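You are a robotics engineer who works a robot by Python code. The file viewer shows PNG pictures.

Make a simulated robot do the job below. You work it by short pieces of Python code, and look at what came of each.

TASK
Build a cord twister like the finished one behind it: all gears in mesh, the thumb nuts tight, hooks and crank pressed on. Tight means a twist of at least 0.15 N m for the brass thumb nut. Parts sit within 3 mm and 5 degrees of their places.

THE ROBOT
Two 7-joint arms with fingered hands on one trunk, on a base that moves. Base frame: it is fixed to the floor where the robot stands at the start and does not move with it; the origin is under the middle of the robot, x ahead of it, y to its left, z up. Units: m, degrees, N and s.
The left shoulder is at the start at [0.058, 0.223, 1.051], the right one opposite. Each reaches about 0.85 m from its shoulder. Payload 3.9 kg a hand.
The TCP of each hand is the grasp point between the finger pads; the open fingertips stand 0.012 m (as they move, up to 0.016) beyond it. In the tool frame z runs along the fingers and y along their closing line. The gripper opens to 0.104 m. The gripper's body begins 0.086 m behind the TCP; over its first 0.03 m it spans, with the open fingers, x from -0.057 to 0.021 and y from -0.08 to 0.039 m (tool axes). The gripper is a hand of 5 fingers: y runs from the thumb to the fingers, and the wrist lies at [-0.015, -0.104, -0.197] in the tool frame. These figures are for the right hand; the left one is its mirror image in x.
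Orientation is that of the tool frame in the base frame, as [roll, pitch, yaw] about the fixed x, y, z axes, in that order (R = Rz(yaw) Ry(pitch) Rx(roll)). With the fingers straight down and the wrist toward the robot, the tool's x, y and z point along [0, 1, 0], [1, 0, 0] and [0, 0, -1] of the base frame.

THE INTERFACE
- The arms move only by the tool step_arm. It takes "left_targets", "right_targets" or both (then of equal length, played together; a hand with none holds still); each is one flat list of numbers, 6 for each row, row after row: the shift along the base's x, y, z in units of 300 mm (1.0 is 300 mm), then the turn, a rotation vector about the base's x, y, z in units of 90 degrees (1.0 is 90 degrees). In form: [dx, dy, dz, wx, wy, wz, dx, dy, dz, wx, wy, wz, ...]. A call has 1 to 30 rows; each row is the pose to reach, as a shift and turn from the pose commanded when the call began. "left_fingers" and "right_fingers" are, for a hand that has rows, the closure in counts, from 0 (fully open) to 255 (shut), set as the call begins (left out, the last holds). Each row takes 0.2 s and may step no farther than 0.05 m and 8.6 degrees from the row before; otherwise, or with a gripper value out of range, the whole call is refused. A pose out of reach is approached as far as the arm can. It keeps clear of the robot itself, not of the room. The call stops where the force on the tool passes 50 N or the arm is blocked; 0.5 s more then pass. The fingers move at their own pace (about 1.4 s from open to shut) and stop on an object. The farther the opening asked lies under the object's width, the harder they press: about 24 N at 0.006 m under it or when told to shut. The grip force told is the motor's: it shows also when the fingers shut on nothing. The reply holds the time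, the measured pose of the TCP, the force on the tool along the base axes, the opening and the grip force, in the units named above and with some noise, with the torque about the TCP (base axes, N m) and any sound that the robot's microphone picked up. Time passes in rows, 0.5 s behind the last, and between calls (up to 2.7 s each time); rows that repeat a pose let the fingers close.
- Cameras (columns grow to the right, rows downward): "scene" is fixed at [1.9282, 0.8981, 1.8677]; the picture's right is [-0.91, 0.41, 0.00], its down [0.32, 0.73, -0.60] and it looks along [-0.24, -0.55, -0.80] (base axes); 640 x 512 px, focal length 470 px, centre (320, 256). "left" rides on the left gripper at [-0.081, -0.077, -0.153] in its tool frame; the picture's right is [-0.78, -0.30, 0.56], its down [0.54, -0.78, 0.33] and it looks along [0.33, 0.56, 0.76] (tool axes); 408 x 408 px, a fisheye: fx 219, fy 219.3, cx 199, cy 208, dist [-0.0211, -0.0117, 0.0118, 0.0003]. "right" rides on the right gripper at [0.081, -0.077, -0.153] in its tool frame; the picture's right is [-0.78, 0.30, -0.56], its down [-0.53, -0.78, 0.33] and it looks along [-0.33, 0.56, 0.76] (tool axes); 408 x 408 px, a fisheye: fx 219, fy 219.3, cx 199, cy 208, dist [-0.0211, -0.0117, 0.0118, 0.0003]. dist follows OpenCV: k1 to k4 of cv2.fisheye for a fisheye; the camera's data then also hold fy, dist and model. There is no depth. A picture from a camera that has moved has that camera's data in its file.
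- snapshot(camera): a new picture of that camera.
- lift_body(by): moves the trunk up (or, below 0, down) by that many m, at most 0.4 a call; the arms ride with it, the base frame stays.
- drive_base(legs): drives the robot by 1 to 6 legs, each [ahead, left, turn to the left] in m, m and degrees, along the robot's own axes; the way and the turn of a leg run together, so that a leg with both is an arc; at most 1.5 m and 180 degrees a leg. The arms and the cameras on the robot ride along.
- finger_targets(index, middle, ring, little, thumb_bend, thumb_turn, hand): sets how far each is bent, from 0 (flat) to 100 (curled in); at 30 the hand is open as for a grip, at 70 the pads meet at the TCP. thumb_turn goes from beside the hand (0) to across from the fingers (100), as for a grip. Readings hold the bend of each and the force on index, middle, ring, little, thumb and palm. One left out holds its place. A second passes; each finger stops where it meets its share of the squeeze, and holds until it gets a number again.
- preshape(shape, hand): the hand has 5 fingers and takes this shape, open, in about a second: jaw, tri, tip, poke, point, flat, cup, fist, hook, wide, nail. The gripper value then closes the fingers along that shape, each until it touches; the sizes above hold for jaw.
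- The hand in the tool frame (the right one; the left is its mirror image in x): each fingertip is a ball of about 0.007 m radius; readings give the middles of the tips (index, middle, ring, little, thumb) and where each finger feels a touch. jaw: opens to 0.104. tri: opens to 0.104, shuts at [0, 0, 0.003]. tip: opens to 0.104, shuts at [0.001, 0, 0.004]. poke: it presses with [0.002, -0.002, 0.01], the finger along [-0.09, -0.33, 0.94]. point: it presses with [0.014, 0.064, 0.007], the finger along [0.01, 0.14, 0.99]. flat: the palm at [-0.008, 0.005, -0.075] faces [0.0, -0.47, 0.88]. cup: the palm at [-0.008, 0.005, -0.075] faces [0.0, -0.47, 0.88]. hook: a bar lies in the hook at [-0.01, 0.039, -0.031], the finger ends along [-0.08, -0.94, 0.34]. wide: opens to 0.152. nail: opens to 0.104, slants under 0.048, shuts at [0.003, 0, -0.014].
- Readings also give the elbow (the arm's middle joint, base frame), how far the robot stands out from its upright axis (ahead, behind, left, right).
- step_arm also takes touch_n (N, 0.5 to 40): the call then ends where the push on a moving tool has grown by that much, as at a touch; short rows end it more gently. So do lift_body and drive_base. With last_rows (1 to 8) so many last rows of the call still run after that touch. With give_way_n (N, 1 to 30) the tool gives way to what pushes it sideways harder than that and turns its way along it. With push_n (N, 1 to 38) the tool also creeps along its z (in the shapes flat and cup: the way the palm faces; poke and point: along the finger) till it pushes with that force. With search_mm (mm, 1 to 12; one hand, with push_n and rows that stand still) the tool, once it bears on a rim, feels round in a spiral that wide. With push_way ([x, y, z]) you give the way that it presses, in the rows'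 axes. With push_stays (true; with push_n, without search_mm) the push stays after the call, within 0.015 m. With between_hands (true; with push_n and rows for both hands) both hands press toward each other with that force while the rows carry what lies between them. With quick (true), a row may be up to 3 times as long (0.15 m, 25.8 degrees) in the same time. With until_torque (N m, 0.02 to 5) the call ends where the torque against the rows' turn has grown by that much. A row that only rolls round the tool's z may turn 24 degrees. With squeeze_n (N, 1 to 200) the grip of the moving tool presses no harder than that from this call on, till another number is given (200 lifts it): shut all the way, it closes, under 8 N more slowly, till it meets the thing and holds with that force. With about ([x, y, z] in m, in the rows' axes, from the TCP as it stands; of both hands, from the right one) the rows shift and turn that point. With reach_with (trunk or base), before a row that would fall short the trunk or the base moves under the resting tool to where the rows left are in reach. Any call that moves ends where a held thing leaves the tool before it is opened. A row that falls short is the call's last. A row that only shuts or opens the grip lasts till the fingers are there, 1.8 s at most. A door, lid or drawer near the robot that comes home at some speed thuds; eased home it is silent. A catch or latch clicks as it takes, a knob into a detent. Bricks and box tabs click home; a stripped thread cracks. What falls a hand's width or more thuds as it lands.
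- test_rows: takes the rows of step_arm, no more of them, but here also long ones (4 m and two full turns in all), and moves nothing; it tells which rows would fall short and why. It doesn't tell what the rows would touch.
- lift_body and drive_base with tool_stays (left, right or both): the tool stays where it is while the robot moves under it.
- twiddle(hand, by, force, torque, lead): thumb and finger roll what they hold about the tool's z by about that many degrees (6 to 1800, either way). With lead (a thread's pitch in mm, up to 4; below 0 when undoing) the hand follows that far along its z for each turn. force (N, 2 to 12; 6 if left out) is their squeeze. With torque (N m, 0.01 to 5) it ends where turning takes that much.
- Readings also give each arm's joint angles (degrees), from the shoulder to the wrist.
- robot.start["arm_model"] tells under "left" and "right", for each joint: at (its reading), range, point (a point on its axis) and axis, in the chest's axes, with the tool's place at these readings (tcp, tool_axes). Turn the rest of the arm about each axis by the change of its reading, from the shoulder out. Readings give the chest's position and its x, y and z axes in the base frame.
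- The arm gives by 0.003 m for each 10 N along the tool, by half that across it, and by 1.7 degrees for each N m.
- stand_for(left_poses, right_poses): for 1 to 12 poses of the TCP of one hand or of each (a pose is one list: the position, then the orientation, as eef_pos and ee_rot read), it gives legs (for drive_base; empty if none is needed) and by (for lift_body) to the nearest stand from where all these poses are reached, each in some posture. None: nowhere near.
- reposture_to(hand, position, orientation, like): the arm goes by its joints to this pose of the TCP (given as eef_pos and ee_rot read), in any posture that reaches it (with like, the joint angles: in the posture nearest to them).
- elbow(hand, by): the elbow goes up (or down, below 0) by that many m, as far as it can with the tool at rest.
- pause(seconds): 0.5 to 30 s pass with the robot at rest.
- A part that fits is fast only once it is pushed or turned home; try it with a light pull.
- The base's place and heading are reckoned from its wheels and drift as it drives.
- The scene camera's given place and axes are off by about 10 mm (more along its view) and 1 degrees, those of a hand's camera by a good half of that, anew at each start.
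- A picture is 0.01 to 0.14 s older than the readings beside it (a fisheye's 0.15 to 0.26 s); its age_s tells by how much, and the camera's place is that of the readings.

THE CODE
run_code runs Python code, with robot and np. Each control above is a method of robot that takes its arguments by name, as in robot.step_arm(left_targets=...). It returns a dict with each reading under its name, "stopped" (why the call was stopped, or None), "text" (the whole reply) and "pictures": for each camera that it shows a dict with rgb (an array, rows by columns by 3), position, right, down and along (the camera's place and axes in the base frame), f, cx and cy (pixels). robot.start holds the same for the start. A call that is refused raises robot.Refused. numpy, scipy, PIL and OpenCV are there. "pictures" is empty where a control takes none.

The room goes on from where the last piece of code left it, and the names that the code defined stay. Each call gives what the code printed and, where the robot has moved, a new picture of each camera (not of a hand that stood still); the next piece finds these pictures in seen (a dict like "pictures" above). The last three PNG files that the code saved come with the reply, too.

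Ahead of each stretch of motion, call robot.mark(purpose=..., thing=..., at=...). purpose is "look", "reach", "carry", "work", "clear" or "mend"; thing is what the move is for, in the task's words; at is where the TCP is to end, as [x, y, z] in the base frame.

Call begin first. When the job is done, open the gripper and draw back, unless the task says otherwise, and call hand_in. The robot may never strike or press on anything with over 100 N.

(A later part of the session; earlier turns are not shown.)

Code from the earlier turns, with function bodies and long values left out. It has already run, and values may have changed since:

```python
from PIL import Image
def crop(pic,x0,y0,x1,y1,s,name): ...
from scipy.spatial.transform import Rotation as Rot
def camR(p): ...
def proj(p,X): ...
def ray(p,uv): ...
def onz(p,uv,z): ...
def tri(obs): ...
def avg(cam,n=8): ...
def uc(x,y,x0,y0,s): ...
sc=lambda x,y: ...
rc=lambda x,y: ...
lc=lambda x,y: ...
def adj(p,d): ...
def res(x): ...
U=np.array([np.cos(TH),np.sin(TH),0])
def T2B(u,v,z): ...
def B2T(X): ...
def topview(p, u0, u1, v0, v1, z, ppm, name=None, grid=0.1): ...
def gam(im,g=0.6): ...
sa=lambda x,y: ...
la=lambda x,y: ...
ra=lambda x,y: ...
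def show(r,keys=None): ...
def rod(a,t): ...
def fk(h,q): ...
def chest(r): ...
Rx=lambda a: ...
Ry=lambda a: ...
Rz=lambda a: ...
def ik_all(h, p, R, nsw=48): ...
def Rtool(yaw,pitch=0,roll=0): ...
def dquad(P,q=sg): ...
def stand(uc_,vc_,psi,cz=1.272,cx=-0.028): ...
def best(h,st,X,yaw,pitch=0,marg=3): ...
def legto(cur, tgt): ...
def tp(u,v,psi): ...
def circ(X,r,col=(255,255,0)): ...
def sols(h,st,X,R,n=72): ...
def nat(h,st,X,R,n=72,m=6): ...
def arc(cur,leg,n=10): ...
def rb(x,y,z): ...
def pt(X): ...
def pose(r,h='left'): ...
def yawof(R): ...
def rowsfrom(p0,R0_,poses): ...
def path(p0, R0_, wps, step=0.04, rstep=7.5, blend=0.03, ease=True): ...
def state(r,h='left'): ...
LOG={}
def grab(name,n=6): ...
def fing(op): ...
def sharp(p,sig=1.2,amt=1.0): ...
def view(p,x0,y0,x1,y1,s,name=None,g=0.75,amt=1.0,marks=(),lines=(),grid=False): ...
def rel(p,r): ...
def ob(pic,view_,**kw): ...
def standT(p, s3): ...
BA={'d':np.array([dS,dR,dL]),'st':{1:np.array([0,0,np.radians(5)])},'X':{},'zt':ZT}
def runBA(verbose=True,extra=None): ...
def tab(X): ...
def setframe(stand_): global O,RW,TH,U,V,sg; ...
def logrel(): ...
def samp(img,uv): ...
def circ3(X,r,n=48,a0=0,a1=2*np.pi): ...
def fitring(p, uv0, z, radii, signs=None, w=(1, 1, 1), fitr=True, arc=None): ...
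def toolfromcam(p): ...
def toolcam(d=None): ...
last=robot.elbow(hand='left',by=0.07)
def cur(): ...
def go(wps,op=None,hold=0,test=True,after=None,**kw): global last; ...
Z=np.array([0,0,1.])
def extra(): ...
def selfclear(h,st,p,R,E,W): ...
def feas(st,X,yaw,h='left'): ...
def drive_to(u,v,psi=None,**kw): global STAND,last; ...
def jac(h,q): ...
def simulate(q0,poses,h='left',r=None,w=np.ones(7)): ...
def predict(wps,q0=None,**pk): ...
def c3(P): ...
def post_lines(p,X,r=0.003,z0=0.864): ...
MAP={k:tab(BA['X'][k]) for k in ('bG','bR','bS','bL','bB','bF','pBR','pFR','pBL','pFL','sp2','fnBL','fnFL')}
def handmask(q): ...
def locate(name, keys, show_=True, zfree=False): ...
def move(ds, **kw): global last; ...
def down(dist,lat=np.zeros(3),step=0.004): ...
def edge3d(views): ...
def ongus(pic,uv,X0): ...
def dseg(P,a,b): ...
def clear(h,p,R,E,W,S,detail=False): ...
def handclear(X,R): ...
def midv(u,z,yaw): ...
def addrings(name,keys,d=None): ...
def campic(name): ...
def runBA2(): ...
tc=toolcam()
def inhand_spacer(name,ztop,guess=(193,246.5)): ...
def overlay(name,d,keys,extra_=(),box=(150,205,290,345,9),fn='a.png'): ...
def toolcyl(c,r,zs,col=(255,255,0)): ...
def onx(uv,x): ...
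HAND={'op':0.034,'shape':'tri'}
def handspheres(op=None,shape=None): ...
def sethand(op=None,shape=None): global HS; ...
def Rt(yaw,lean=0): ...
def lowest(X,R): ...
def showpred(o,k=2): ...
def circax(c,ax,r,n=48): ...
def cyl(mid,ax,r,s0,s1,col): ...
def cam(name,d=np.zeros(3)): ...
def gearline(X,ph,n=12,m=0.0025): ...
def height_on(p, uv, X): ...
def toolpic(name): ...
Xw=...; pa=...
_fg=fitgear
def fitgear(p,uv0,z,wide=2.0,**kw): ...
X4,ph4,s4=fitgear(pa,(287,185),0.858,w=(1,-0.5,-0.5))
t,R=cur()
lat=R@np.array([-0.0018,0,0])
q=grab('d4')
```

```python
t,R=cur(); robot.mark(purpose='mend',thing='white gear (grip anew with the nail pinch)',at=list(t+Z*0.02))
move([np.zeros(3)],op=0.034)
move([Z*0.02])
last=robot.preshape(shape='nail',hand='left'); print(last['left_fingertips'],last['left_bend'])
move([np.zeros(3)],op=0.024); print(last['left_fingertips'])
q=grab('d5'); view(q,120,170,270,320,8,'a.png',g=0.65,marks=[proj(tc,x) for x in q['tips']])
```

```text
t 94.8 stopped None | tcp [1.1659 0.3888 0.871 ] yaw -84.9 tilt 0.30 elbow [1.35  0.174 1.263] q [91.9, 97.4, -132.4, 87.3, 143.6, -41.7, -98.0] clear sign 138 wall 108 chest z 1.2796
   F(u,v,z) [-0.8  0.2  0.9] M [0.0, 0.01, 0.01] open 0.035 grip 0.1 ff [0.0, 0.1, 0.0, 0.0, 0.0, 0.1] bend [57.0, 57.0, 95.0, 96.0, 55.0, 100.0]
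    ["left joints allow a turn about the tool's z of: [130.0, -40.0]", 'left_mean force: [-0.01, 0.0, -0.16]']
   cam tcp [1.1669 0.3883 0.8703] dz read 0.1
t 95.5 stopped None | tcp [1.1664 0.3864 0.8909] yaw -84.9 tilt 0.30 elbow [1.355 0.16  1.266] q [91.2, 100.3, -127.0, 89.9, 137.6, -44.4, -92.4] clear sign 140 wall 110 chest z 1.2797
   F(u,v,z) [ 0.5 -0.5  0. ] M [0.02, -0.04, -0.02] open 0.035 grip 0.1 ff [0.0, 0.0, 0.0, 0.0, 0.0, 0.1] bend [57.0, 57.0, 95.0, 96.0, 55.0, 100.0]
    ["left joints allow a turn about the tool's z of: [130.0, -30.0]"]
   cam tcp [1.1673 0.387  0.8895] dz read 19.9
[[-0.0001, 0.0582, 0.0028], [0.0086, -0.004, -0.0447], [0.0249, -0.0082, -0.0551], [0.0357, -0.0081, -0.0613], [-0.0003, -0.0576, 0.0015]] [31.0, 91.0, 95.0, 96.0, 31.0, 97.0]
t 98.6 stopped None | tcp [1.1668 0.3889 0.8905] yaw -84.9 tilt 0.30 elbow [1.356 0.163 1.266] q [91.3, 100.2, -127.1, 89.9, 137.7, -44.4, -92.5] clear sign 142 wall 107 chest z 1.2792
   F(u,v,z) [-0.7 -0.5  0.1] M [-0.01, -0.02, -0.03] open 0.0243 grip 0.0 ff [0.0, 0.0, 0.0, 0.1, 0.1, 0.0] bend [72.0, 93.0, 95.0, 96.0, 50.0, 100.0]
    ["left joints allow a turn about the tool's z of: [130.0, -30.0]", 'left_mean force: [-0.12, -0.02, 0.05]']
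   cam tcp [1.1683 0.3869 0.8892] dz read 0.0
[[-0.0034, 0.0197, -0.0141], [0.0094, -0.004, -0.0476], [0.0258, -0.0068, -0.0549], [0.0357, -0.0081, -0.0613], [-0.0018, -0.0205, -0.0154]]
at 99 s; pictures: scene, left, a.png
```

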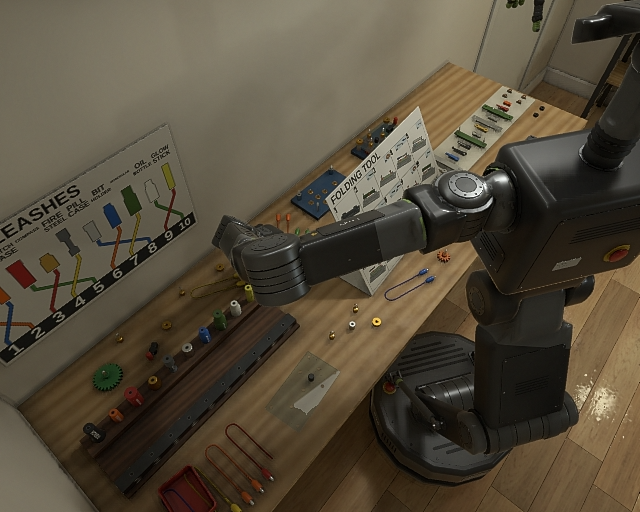

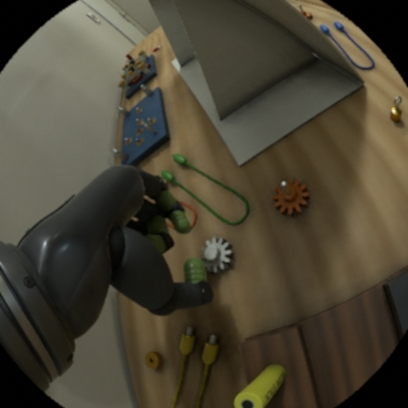

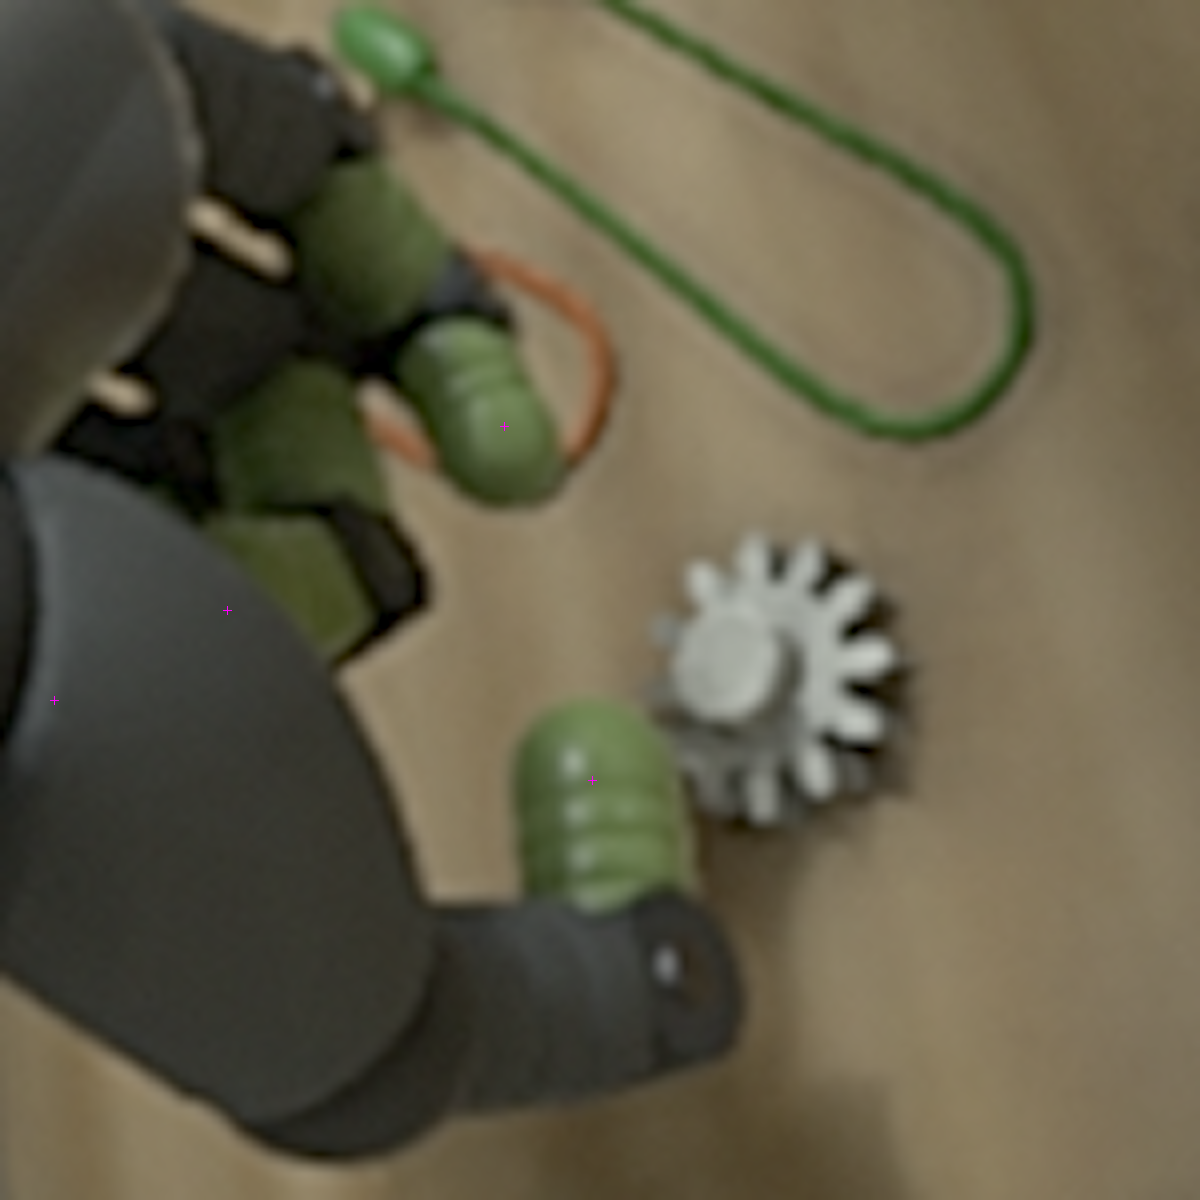

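```python
def two_gear_fix(name,uvw,uv4):
    pa=adj(LOG[name],BA['d'][2]); t,R=toolfromcam(LOG[name])
    Xw,phw,sw=fitgear(pa,uvw,0.858,w=(0,0,1)); X4,ph4,s4=fitgear(pa,uv4,0.858,w=(1,-0.5,-0.5))
    print(B2T(Xw),phw,sw,B2T(X4),ph4,s4); return R.T@(Xw-t),R
e,R=two_gear_fix('d5',(215,254),(290,196)); print(e, 'read z',last['left_eef_pos'][2])
NC=np.array([-0.0026,-0.0003,0])
lat=R@(e-NC); lat[2]=0; print(lat)
robot.mark(purpose='reach',thing='white gear',at=list(cur()[0]+lat-Z*0.038))
move([lat*0.7-Z*0.01,lat-Z*0.022,lat-Z*0.031])
q=grab('d6'); e,R=two_gear_fix('d6',(200,248),(290,180)); print(e)
view(q,140,190,250,300,10,'a.png',g=0.65,marks=[proj(tc,x) for x in q['tips']],lines=toolcyl(NC,0.007,[e[2]-0.0073])+toolcyl(NC,0.0175,[e[2]]))
```

```text
[1.1678 0.3866 0.858 ] -13.828538724265933 2.589906536868121 [1.1494 0.2992 0.858 ] 5.1568296149643436 1.5260962131829492
[-0.0004  0.0005  0.0312] read z 0.8905
[ 0.0002 -0.0024  0.    ]
t 99.6 stopped None | tcp [1.1655 0.3929 0.8605] yaw -84.9 tilt 0.20 elbow [1.341 0.184 1.265] q [91.3, 95.1, -134.8, 85.6, 148.3, -40.2, -101.8] clear sign 138 wall 103 chest z 1.2792
   F(u,v,z) [-0.1  0.1 -0.7] M [-0.03, 0.0, -0.03] open 0.0238 grip 0.0 ff [0.0, 0.0, 0.0, 0.1, 0.0, 0.0] bend [71.0, 93.0, 95.0, 96.0, 50.0, 100.0]
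    ["left joints allow a turn about the tool's z of: [120.0, -40.0]"]
   cam tcp [1.1664 0.3906 0.858 ] dz read -30.0
[1.1666 0.3873 0.858 ] -13.47311296564694 2.130418697524014 [1.1516 0.2971 0.858 ] -8.81388228643919 0.8159695959570173
[-0.0033 -0.0005  0.    ]
at 100 s; pictures: scene, left, a.png
```

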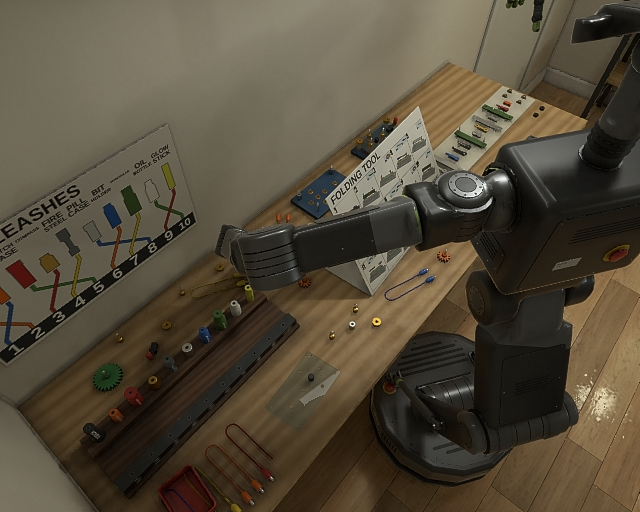

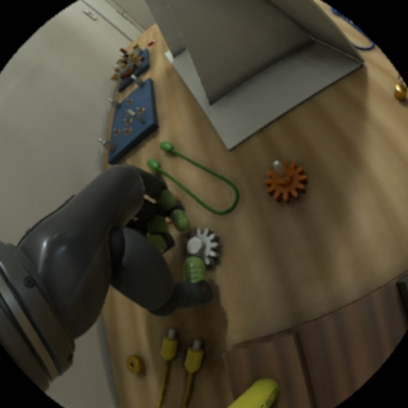

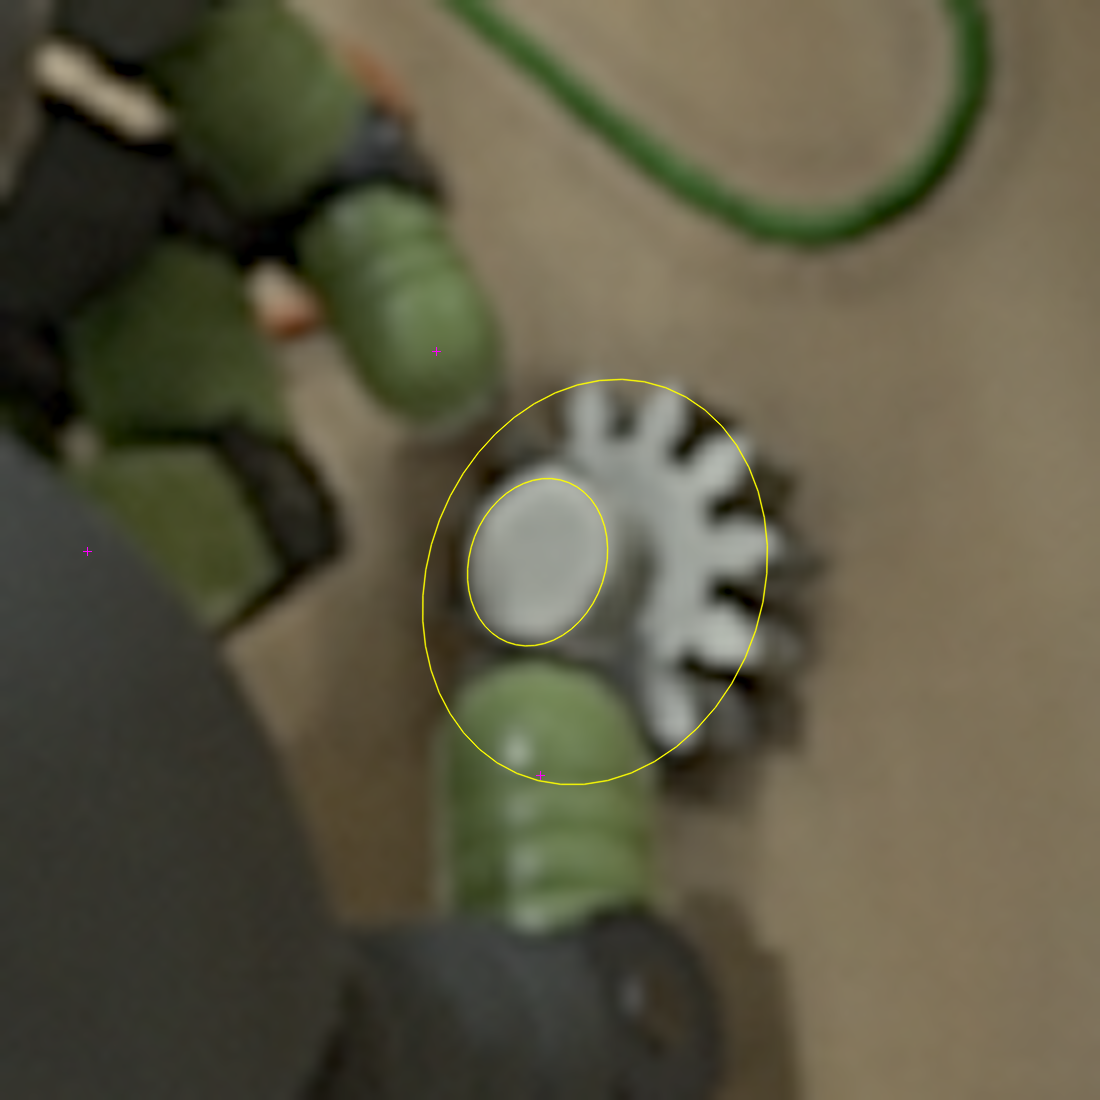

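```python
move([np.zeros(3)]*5,push_n=2.5); print(last['left_fingertips'])
q=grab('d7',4); view(q,140,190,250,300,6,'a.png',g=0.65)
```

```text
t 101.1 stopped None | tcp [1.1656 0.3903 0.8553] yaw -84.9 tilt 0.30 elbow [1.338 0.188 1.264] q [91.1, 94.4, -135.8, 85.0, 150.1, -39.7, -103.4] clear sign 136 wall 106 chest z 1.2792
   F(u,v,z) [-0.7  0.5  0.3] M [0.02, 0.05, 0.03] open 0.0238 grip 0.1 ff [0.0, 0.0, 0.1, 0.0, 0.0, 0.0] bend [71.0, 93.0, 95.0, 96.0, 50.0, 100.0]
    ["left joints allow a turn about the tool's z of: [120.0, -40.0]", 'left_mean force: [0.23, 0.18, 0.09]']
   cam tcp [1.1666 0.3909 0.8534] dz read -5.2
[[-0.0028, 0.0186, -0.013], [0.0092, -0.003, -0.0472], [0.0258, -0.0068, -0.0549], [0.0357, -0.0081, -0.0613], [-0.0018, -0.0205, -0.0154]]
at 101 s; pictures: scene, left, a.png
```

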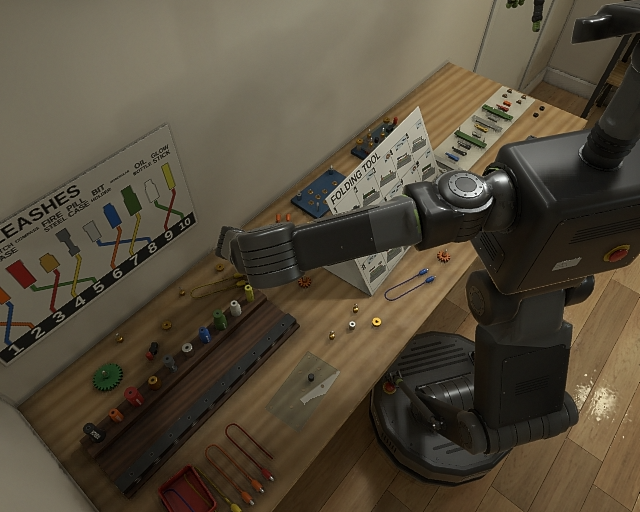

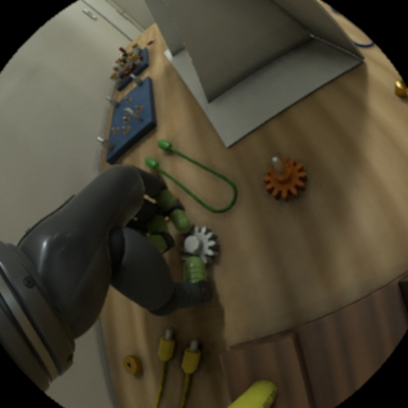

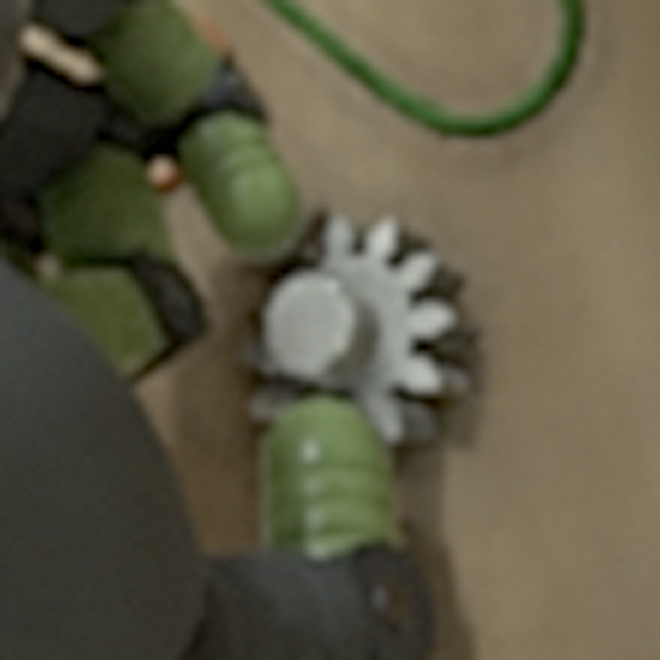

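```python
move([np.zeros(3)]*7,push_n=2.5); print(last['left_fingertips'])
if last['left_mean force'][2]>1.0:
    move([np.zeros(3)]*5,left_fingers=255,squeeze_n=5,push_n=2); print(last['left_fingertips'])
q=grab('d8'); view(q,140,190,250,300,10,'a.png',g=0.65)
```

```text
t 102.7 stopped None | tcp [1.1663 0.3922 0.8521] yaw -84.9 tilt 0.30 elbow [1.339 0.191 1.263] q [90.9, 93.9, -136.5, 84.5, 151.5, -39.4, -104.6] clear sign 137 wall 104 chest z 1.2792
   F(u,v,z) [ 0.7 -0.6  2. ] M [-0.02, 0.05, 0.01] open 0.0249 grip 0.0 ff [1.4, 0.1, 0.0, 0.0, 0.2, 0.0] bend [72.0, 93.0, 95.0, 96.0, 50.0, 100.0]
    ["left joints allow a turn about the tool's z of: [120.0, -40.0]", 'left_mean force: [-0.22, -0.01, 1.26]', 'left_touch: [[-0.0033, 0.015, -0.0067], -, -, -, -]']
   cam tcp [1.1679 0.39   0.8506] dz read -3.2
[[-0.0015, 0.0196, -0.0141], [0.0092, -0.003, -0.0472], [0.0258, -0.0068, -0.0549], [0.0357, -0.0081, -0.0613], [-0.0018, -0.0205, -0.0154]]
t 104.2 stopped None | tcp [1.1661 0.3924 0.8519] yaw -84.9 tilt 0.30 elbow [1.339 0.192 1.266] q [90.9, 93.8, -136.5, 84.5, 151.7, -39.3, -104.7] clear sign 137 wall 104 chest z 1.2792
   F(u,v,z) [-0.  -0.2  1.3] M [-0.01, 0.01, 0.01] open 0.0122 grip 3.3 ff [2.4, 0.0, 0.0, 0.0, 2.3, 0.0] bend [74.0, 96.0, 98.0, 99.0, 50.0, 100.0]
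    ["left joints allow a turn about the tool's z of: [120.0, -40.0]", 'left_mean force: [-0.01, 0.01, 1.67]', 'left_touch: [[-0.0045, 0.0083, -0.0118], -, -, -, [-0.0028, -0.0078, -0.0138]]']
   cam tcp [1.1677 0.3902 0.8503] dz read -0.2
[[-0.0034, 0.0118, -0.0145], [0.0095, -0.0037, -0.0518], [0.0243, -0.0067, -0.0597], [0.036, -0.008, -0.0671], [-0.0034, -0.0141, -0.0164]]
at 104 s; pictures: scene, left, a.png
```

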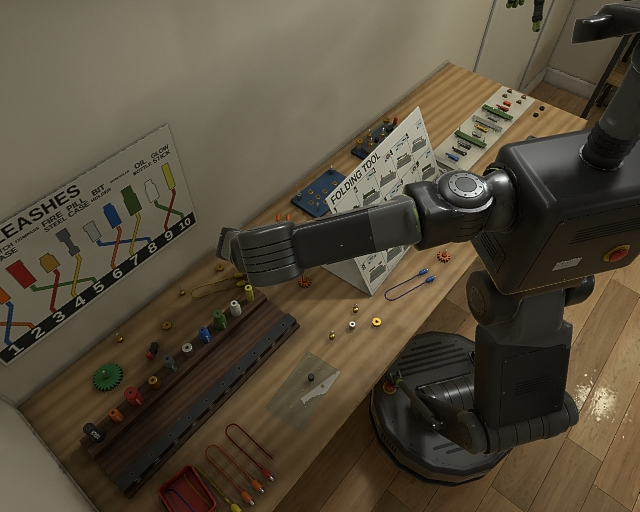

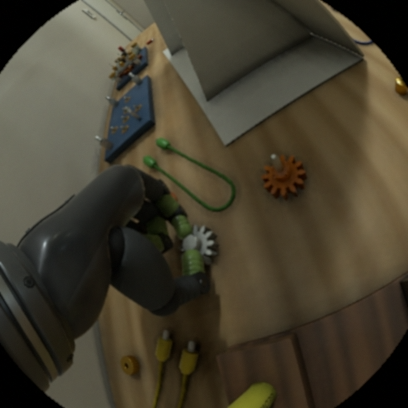

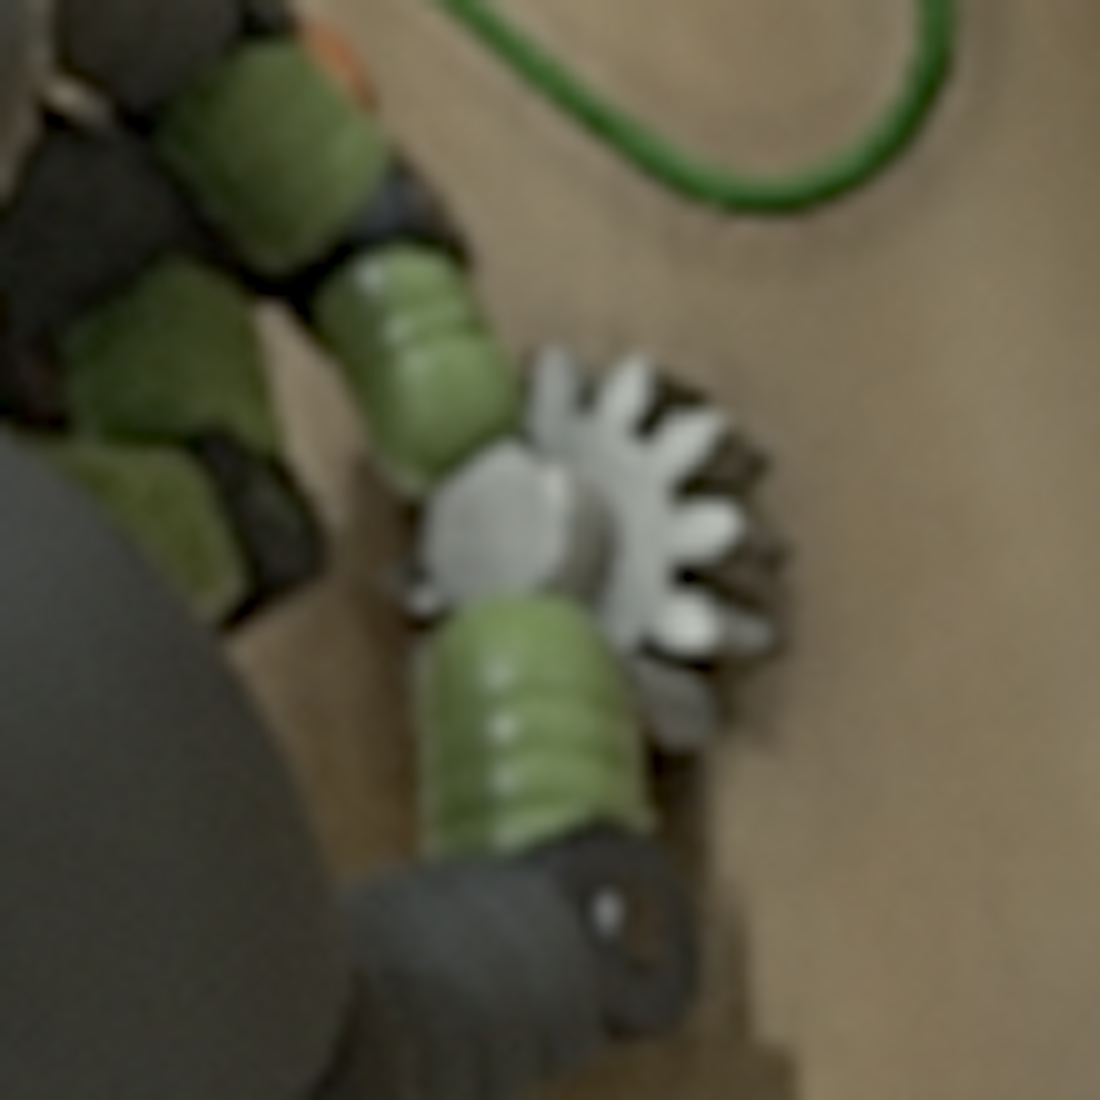

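```python
robot.mark(purpose='carry',thing='white gear to the middle pin',at=list(T2B(*MAP['bS'][:2],0.868)))
move([Z*0.006,Z*0.014,Z*0.022,Z*0.032]); print(last['left_fingertips'])
q=grab('d9'); view(q,140,190,250,300,10,'a.png',g=0.65)
```

```text
t 105.5 stopped None | tcp [1.1673 0.3913 0.8835] yaw -84.9 tilt 0.30 elbow [1.351 0.167 1.268] q [90.6, 98.9, -128.1, 88.5, 140.2, -43.6, -94.6] clear sign 142 wall 105 chest z 1.2792
   F(u,v,z) [ 0.4  0.7 -0.2] M [0.02, 0.01, -0.05] open 0.01 grip 5.3 ff [3.0, 0.0, 0.0, 0.1, 2.9, 0.0] bend [74.0, 98.0, 100.0, 100.0, 50.0, 100.0]
    ["left joints allow a turn about the tool's z of: [130.0, -40.0]", 'left_touch: [[-0.004, 0.0062, -0.0136], -, -, -, [-0.0046, -0.0087, -0.0142]]']
   cam tcp [1.1679 0.3899 0.8837] dz read 31.6
[[-0.0024, 0.0111, -0.0142], [0.0085, -0.0034, -0.0549], [0.0244, -0.0054, -0.0623], [0.0372, -0.0058, -0.068], [-0.0032, -0.0135, -0.0153]]
at 106 s; pictures: scene, left, a.png
```

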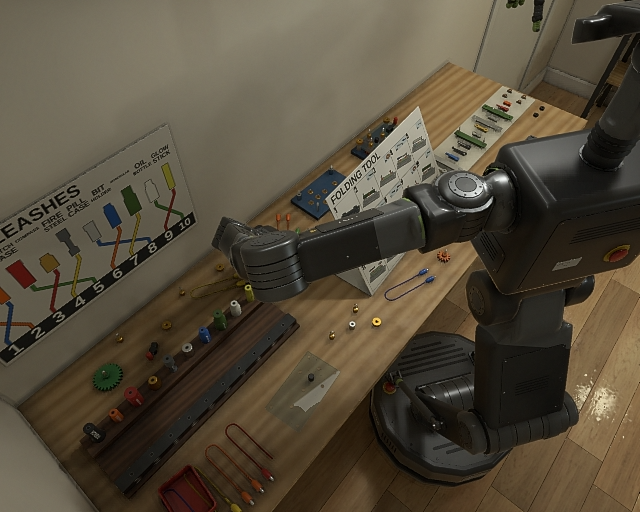

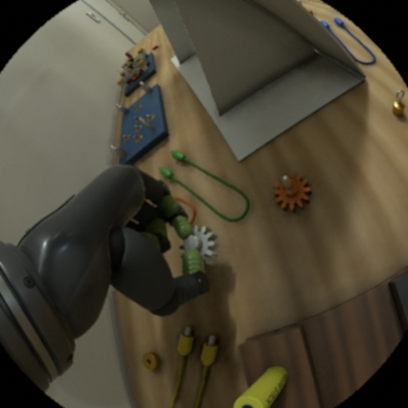

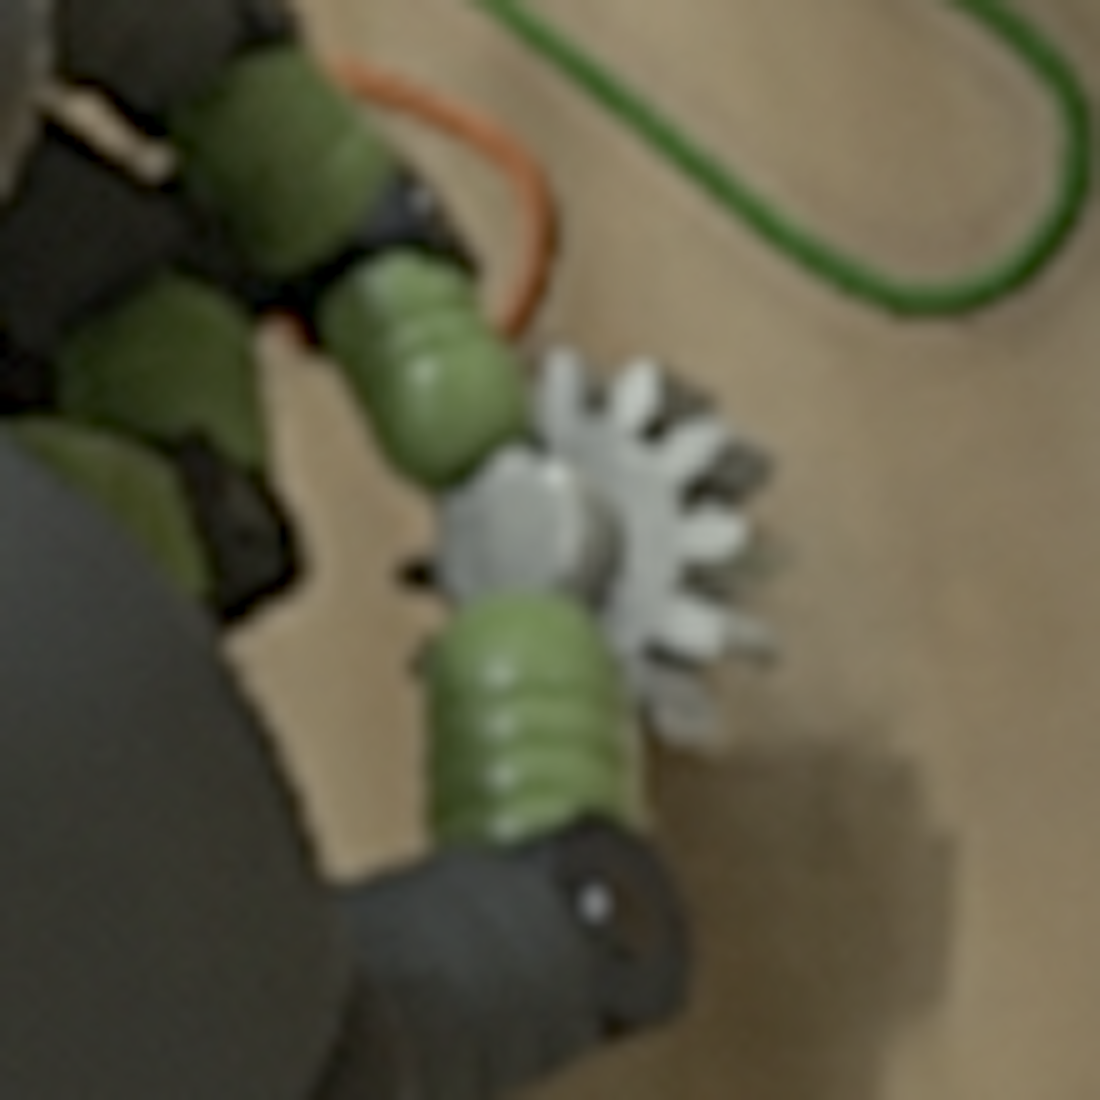

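```python
def fitgear_tool(name,z,guess=(0,0),w=(0,0,1),**kw):
    # gear fit in the tool frame; the tool is taken as upright
    q=LOG[name]; pa=adj(q,BA['d'][2]); t,R=toolfromcam(q); X0=t+R@np.array([guess[0],guess[1],z])
    X,ph,s_=fitgear(pa,proj(pa,X0),X0[2],w=w,wide=1.0,**kw); return R.T@(X-t),ph,s_,X
for k in ('d8','d9'): print(k,fitgear_tool(k,-0.0067,(-0.003,0))[:3])
HAND['shape']='nail'; sethand(0.02)
t,R=cur(); Rp=Rt(-88); G=np.array([-0.0035,-0.0008,0.0013]); tgt=T2B(*MAP['bS'][:2],0.8795)-Rp@G
wp=[(T2B(1.14,0.42,0.925),Rt(-86)),(T2B(1.0,0.46,0.93),Rp),(tgt+Z*0.035+U*0.012,Rp),(tgt,Rp)]
o=predict(wp,blend=0.02); showpred(o,3)
go(wp,blend=0.02); print(last['left_fingertips'])
q=grab('d10'); print(fitgear_tool('d10',-0.0067,(-0.003,0))[:3]); view(q,130,150,290,320,7,'a.png',g=0.65,grid=True)
```

```text
d8 (array([-0.0044, -0.0009, -0.0067]), np.float64(-12.326889065572935), np.float64(1.8319516771079913))
d9 (array([-0.0045, -0.0023, -0.0067]), np.float64(-10.353145738582851), np.float64(1.8355696802404662))
pred: min sign 61 wall 28 maxerr 0.0000 end q [  84.   61. -119.   78.  137.  -31.  -68.] elbow [1.194 0.309 1.25 ] end sign 74
   [  91   98 -126   88  138  -45  -91] [1.35 0.17 1.27] [137.  96.] 0.0000
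   [  92   87 -121   88  133  -44  -78] [1.32 0.22 1.27] [72. 56.] 0.0000
   [  91   72 -121   85  133  -38  -68] [1.25 0.28 1.27] [65. 32.] 0.0000
   [  84   61 -119   78  137  -31  -68] [1.19 0.31 1.25] [74. 28.] 0.0000
   [  84   61 -119   78  137  -31  -68] [1.19 0.31 1.25] [74. 28.] 0.0000
t 108.0 stopped None | tcp [0.9019 0.4669 0.8802] yaw -88.0 tilt 0.45 elbow [1.196 0.305 1.247] q [81.5, 61.4, -116.1, 78.9, 134.7, -31.5, -66.9] clear sign 72 wall 26 chest z 1.2795
   F(u,v,z) [-0.6  0.4  0. ] M [0.0, 0.04, -0.02] open 0.0089 grip 5.1 ff [4.4, 0.1, 0.1, 0.1, 4.5, 0.1] bend [74.0, 99.0, 100.0, 100.0, 50.0, 100.0]
    ["left joints allow a turn about the tool's z of: [120.0, -20.0]", 'left_touch: [[-0.0048, 0.0058, -0.0133], -, -, -, [-0.0033, -0.0084, -0.0139]]']
   cam tcp [0.9034 0.4647 0.8786] yaw -87.9 z axis [-0.0051 -0.0032 -1.    ]
[[-0.0043, 0.0107, -0.0143], [0.0076, -0.003, -0.0577], [0.0253, -0.0045, -0.0639], [0.0355, -0.0055, -0.0687], [-0.0032, -0.0135, -0.0153]]
(array([-0.0048, -0.0025, -0.0067]), np.float64(13.914798768775034), np.float64(1.6689333624892078))
at 108 s; pictures: scene, left, a.png
```

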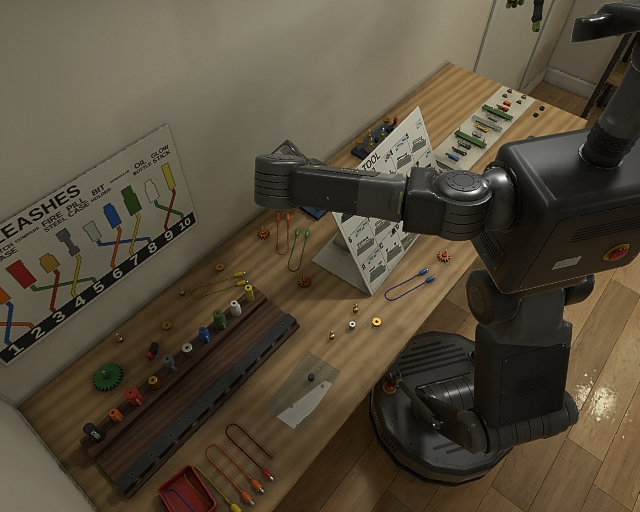

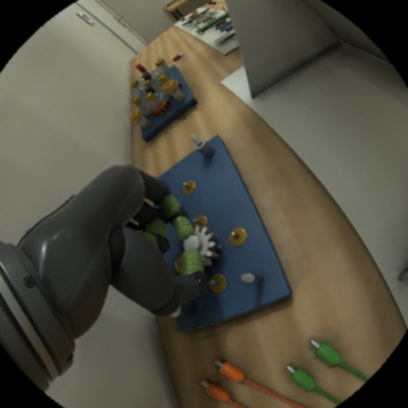

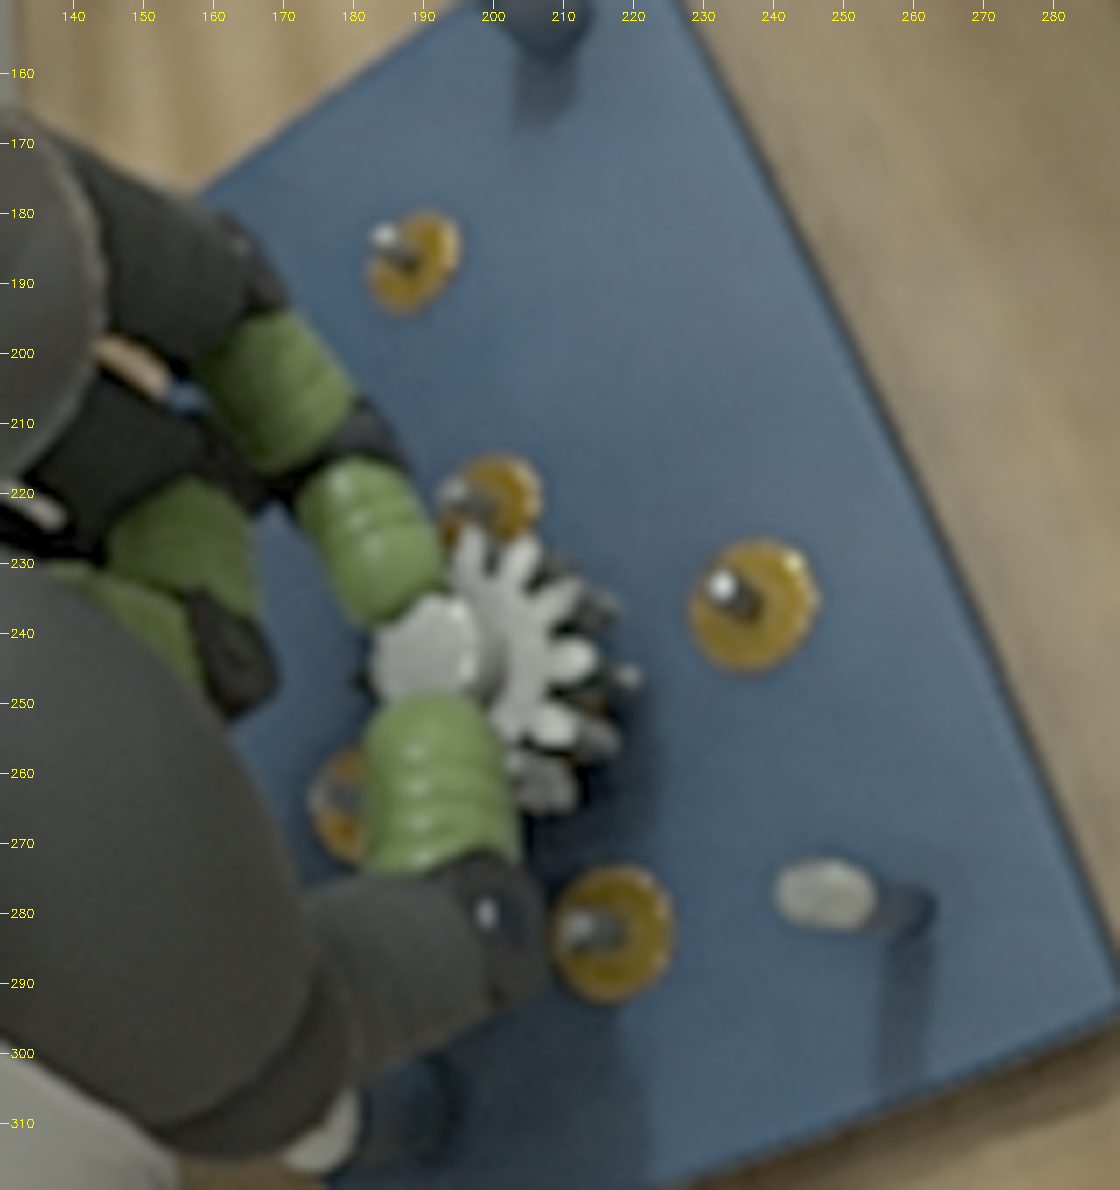

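```python
d=locate('d10',['bG','bF','bL'],zfree=True); q=LOG['d10']; t,R_=toolfromcam(q); pa=adj(q,BA['d'][2]); pin=R_.T@(T2B(*MAP['bS'])+d-t); print('washer in tool',pin)
def gearov(name,X,ph,n=12,hub=0.007,up=Z,shaft=False):
    pa=adj(LOG[name],BA['d'][2]); ax=np.cross(Z,up); Rr=Rot.from_rotvec(ax).as_matrix()
    f=lambda P:proj(pa,X+(P-X)@Rr.T)
    L=[f(gearline(X,ph,n)),(f(circ3(X+Z*0.0073,hub)),(255,255,0)),(f(gearline(X-Z*0.008,ph,n)),(255,0,255))]
    if shaft: L+=[(f(circ3(X+Z*0.024,0.003)),(255,255,0))]
    return L
ims=[]
for k in ('d8','d10'):
    e,ph,s_,X=fitgear_tool(k,-0.0067,(-0.003,0))
    ims.append(view(LOG[k],172,215,228,272,12,g=0.8,amt=1.5,lines=gearov(k,X,ph)))
ims2=[view(LOG[k],172,215,228,272,12,g=0.8,amt=1.5) for k in ('d8','d10')]
Image.fromarray(np.vstack([np.hstack(ims),np.hstack(ims2)])).save('a.png')
```

```text
map shift (u,v,z) mm [ 0.16 -0.16 -0.55] {'bG': ([0.06, -0.07], np.float64(8.1)), 'bF': ([-0.03, 0.06], np.float64(8.0)), 'bL': ([-0.02, -0.01], np.float64(8.2))}
washer in tool [-0.0031 -0.001   0.014 ]
at 108 s; pictures: a.png
```

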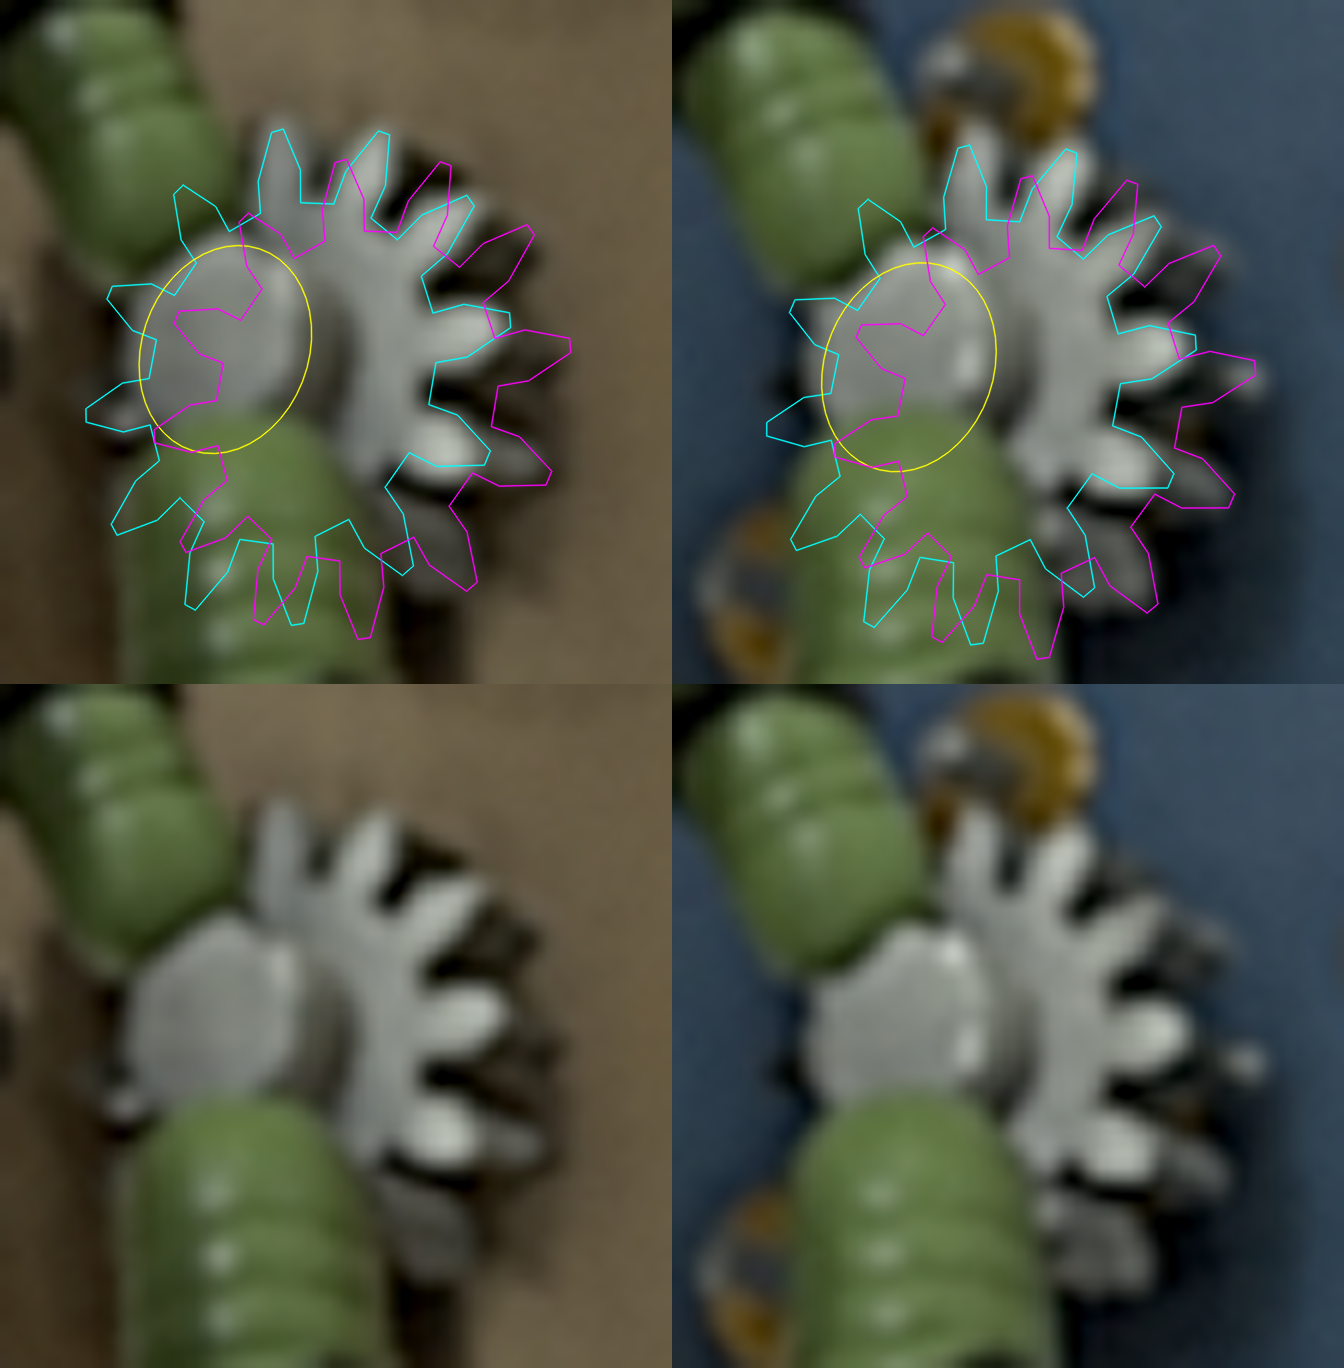

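```python
print(onz(tc,proj(tc,[-0.0048,-0.0025,-0.0140])+[-1.15,-1.15],-0.0138))
lat=R_@np.array([0.0010,0.0001,0]); lat[2]=0
move([lat]+down(0.015,lat,0.0025),touch_n=2.5); print(last['left_fingertips'])
q=grab('d11'); d=locate('d11',['bG','bF'],zfree=True); t,R_=toolfromcam(q); print('washer in tool',R_.T@(T2B(*MAP['bS'])+d-t))
view(q,150,190,260,300,10,'a.png',g=0.7)
```

```text
[-0.004  -0.001  -0.0138]
t 110.0 stopped stopped in row 7 (left hand): the force on the tool changed by as much as was asked; the commanded pose now lies on the row's line, as far along as the tool got | tcp [0.9029 0.4673 0.8697] yaw -88.0 tilt 0.45 elbow [1.194 0.308 1.24 ] q [79.3, 60.8, -114.7, 77.5, 135.3, -31.3, -68.3] clear sign 68 wall 26 chest z 1.2795
   F(u,v,z) [ 0.1 -0.7  0.6] M [-0.02, 0.0, 0.02] open 0.0094 grip 4.7 ff [4.4, 0.0, 0.1, 0.0, 4.5, 0.0] bend [74.0, 99.0, 100.0, 100.0, 50.0, 100.0]
    ["left joints allow a turn about the tool's z of: [120.0, -20.0]", "stopped in row 7 (left hand): the force on the tool changed by as much as was asked; the commanded pose now lies on the row's line, as far along as the tool got", 'left_touch: [[-0.0054, 0.0056, -0.0126], -, -, -, [-0.0038, -0.0079, -0.0131]]']
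   cam tcp [0.903  0.4681 0.8696] dz read -10.5
[[-0.0043, 0.0107, -0.0143], [0.0076, -0.003, -0.0577], [0.0253, -0.0045, -0.0639], [0.0355, -0.0055, -0.0687], [-0.0032, -0.0135, -0.0153]]
map shift (u,v,z) mm [-0.3   1.74  0.5 ] {'bG': ([0.09, -0.08], np.float64(8.4)), 'bF': ([-0.07, 0.06], np.float64(8.0))}
washer in tool [-0.0046 -0.001   0.0039]
at 110 s; pictures: scene, left, a.png
```

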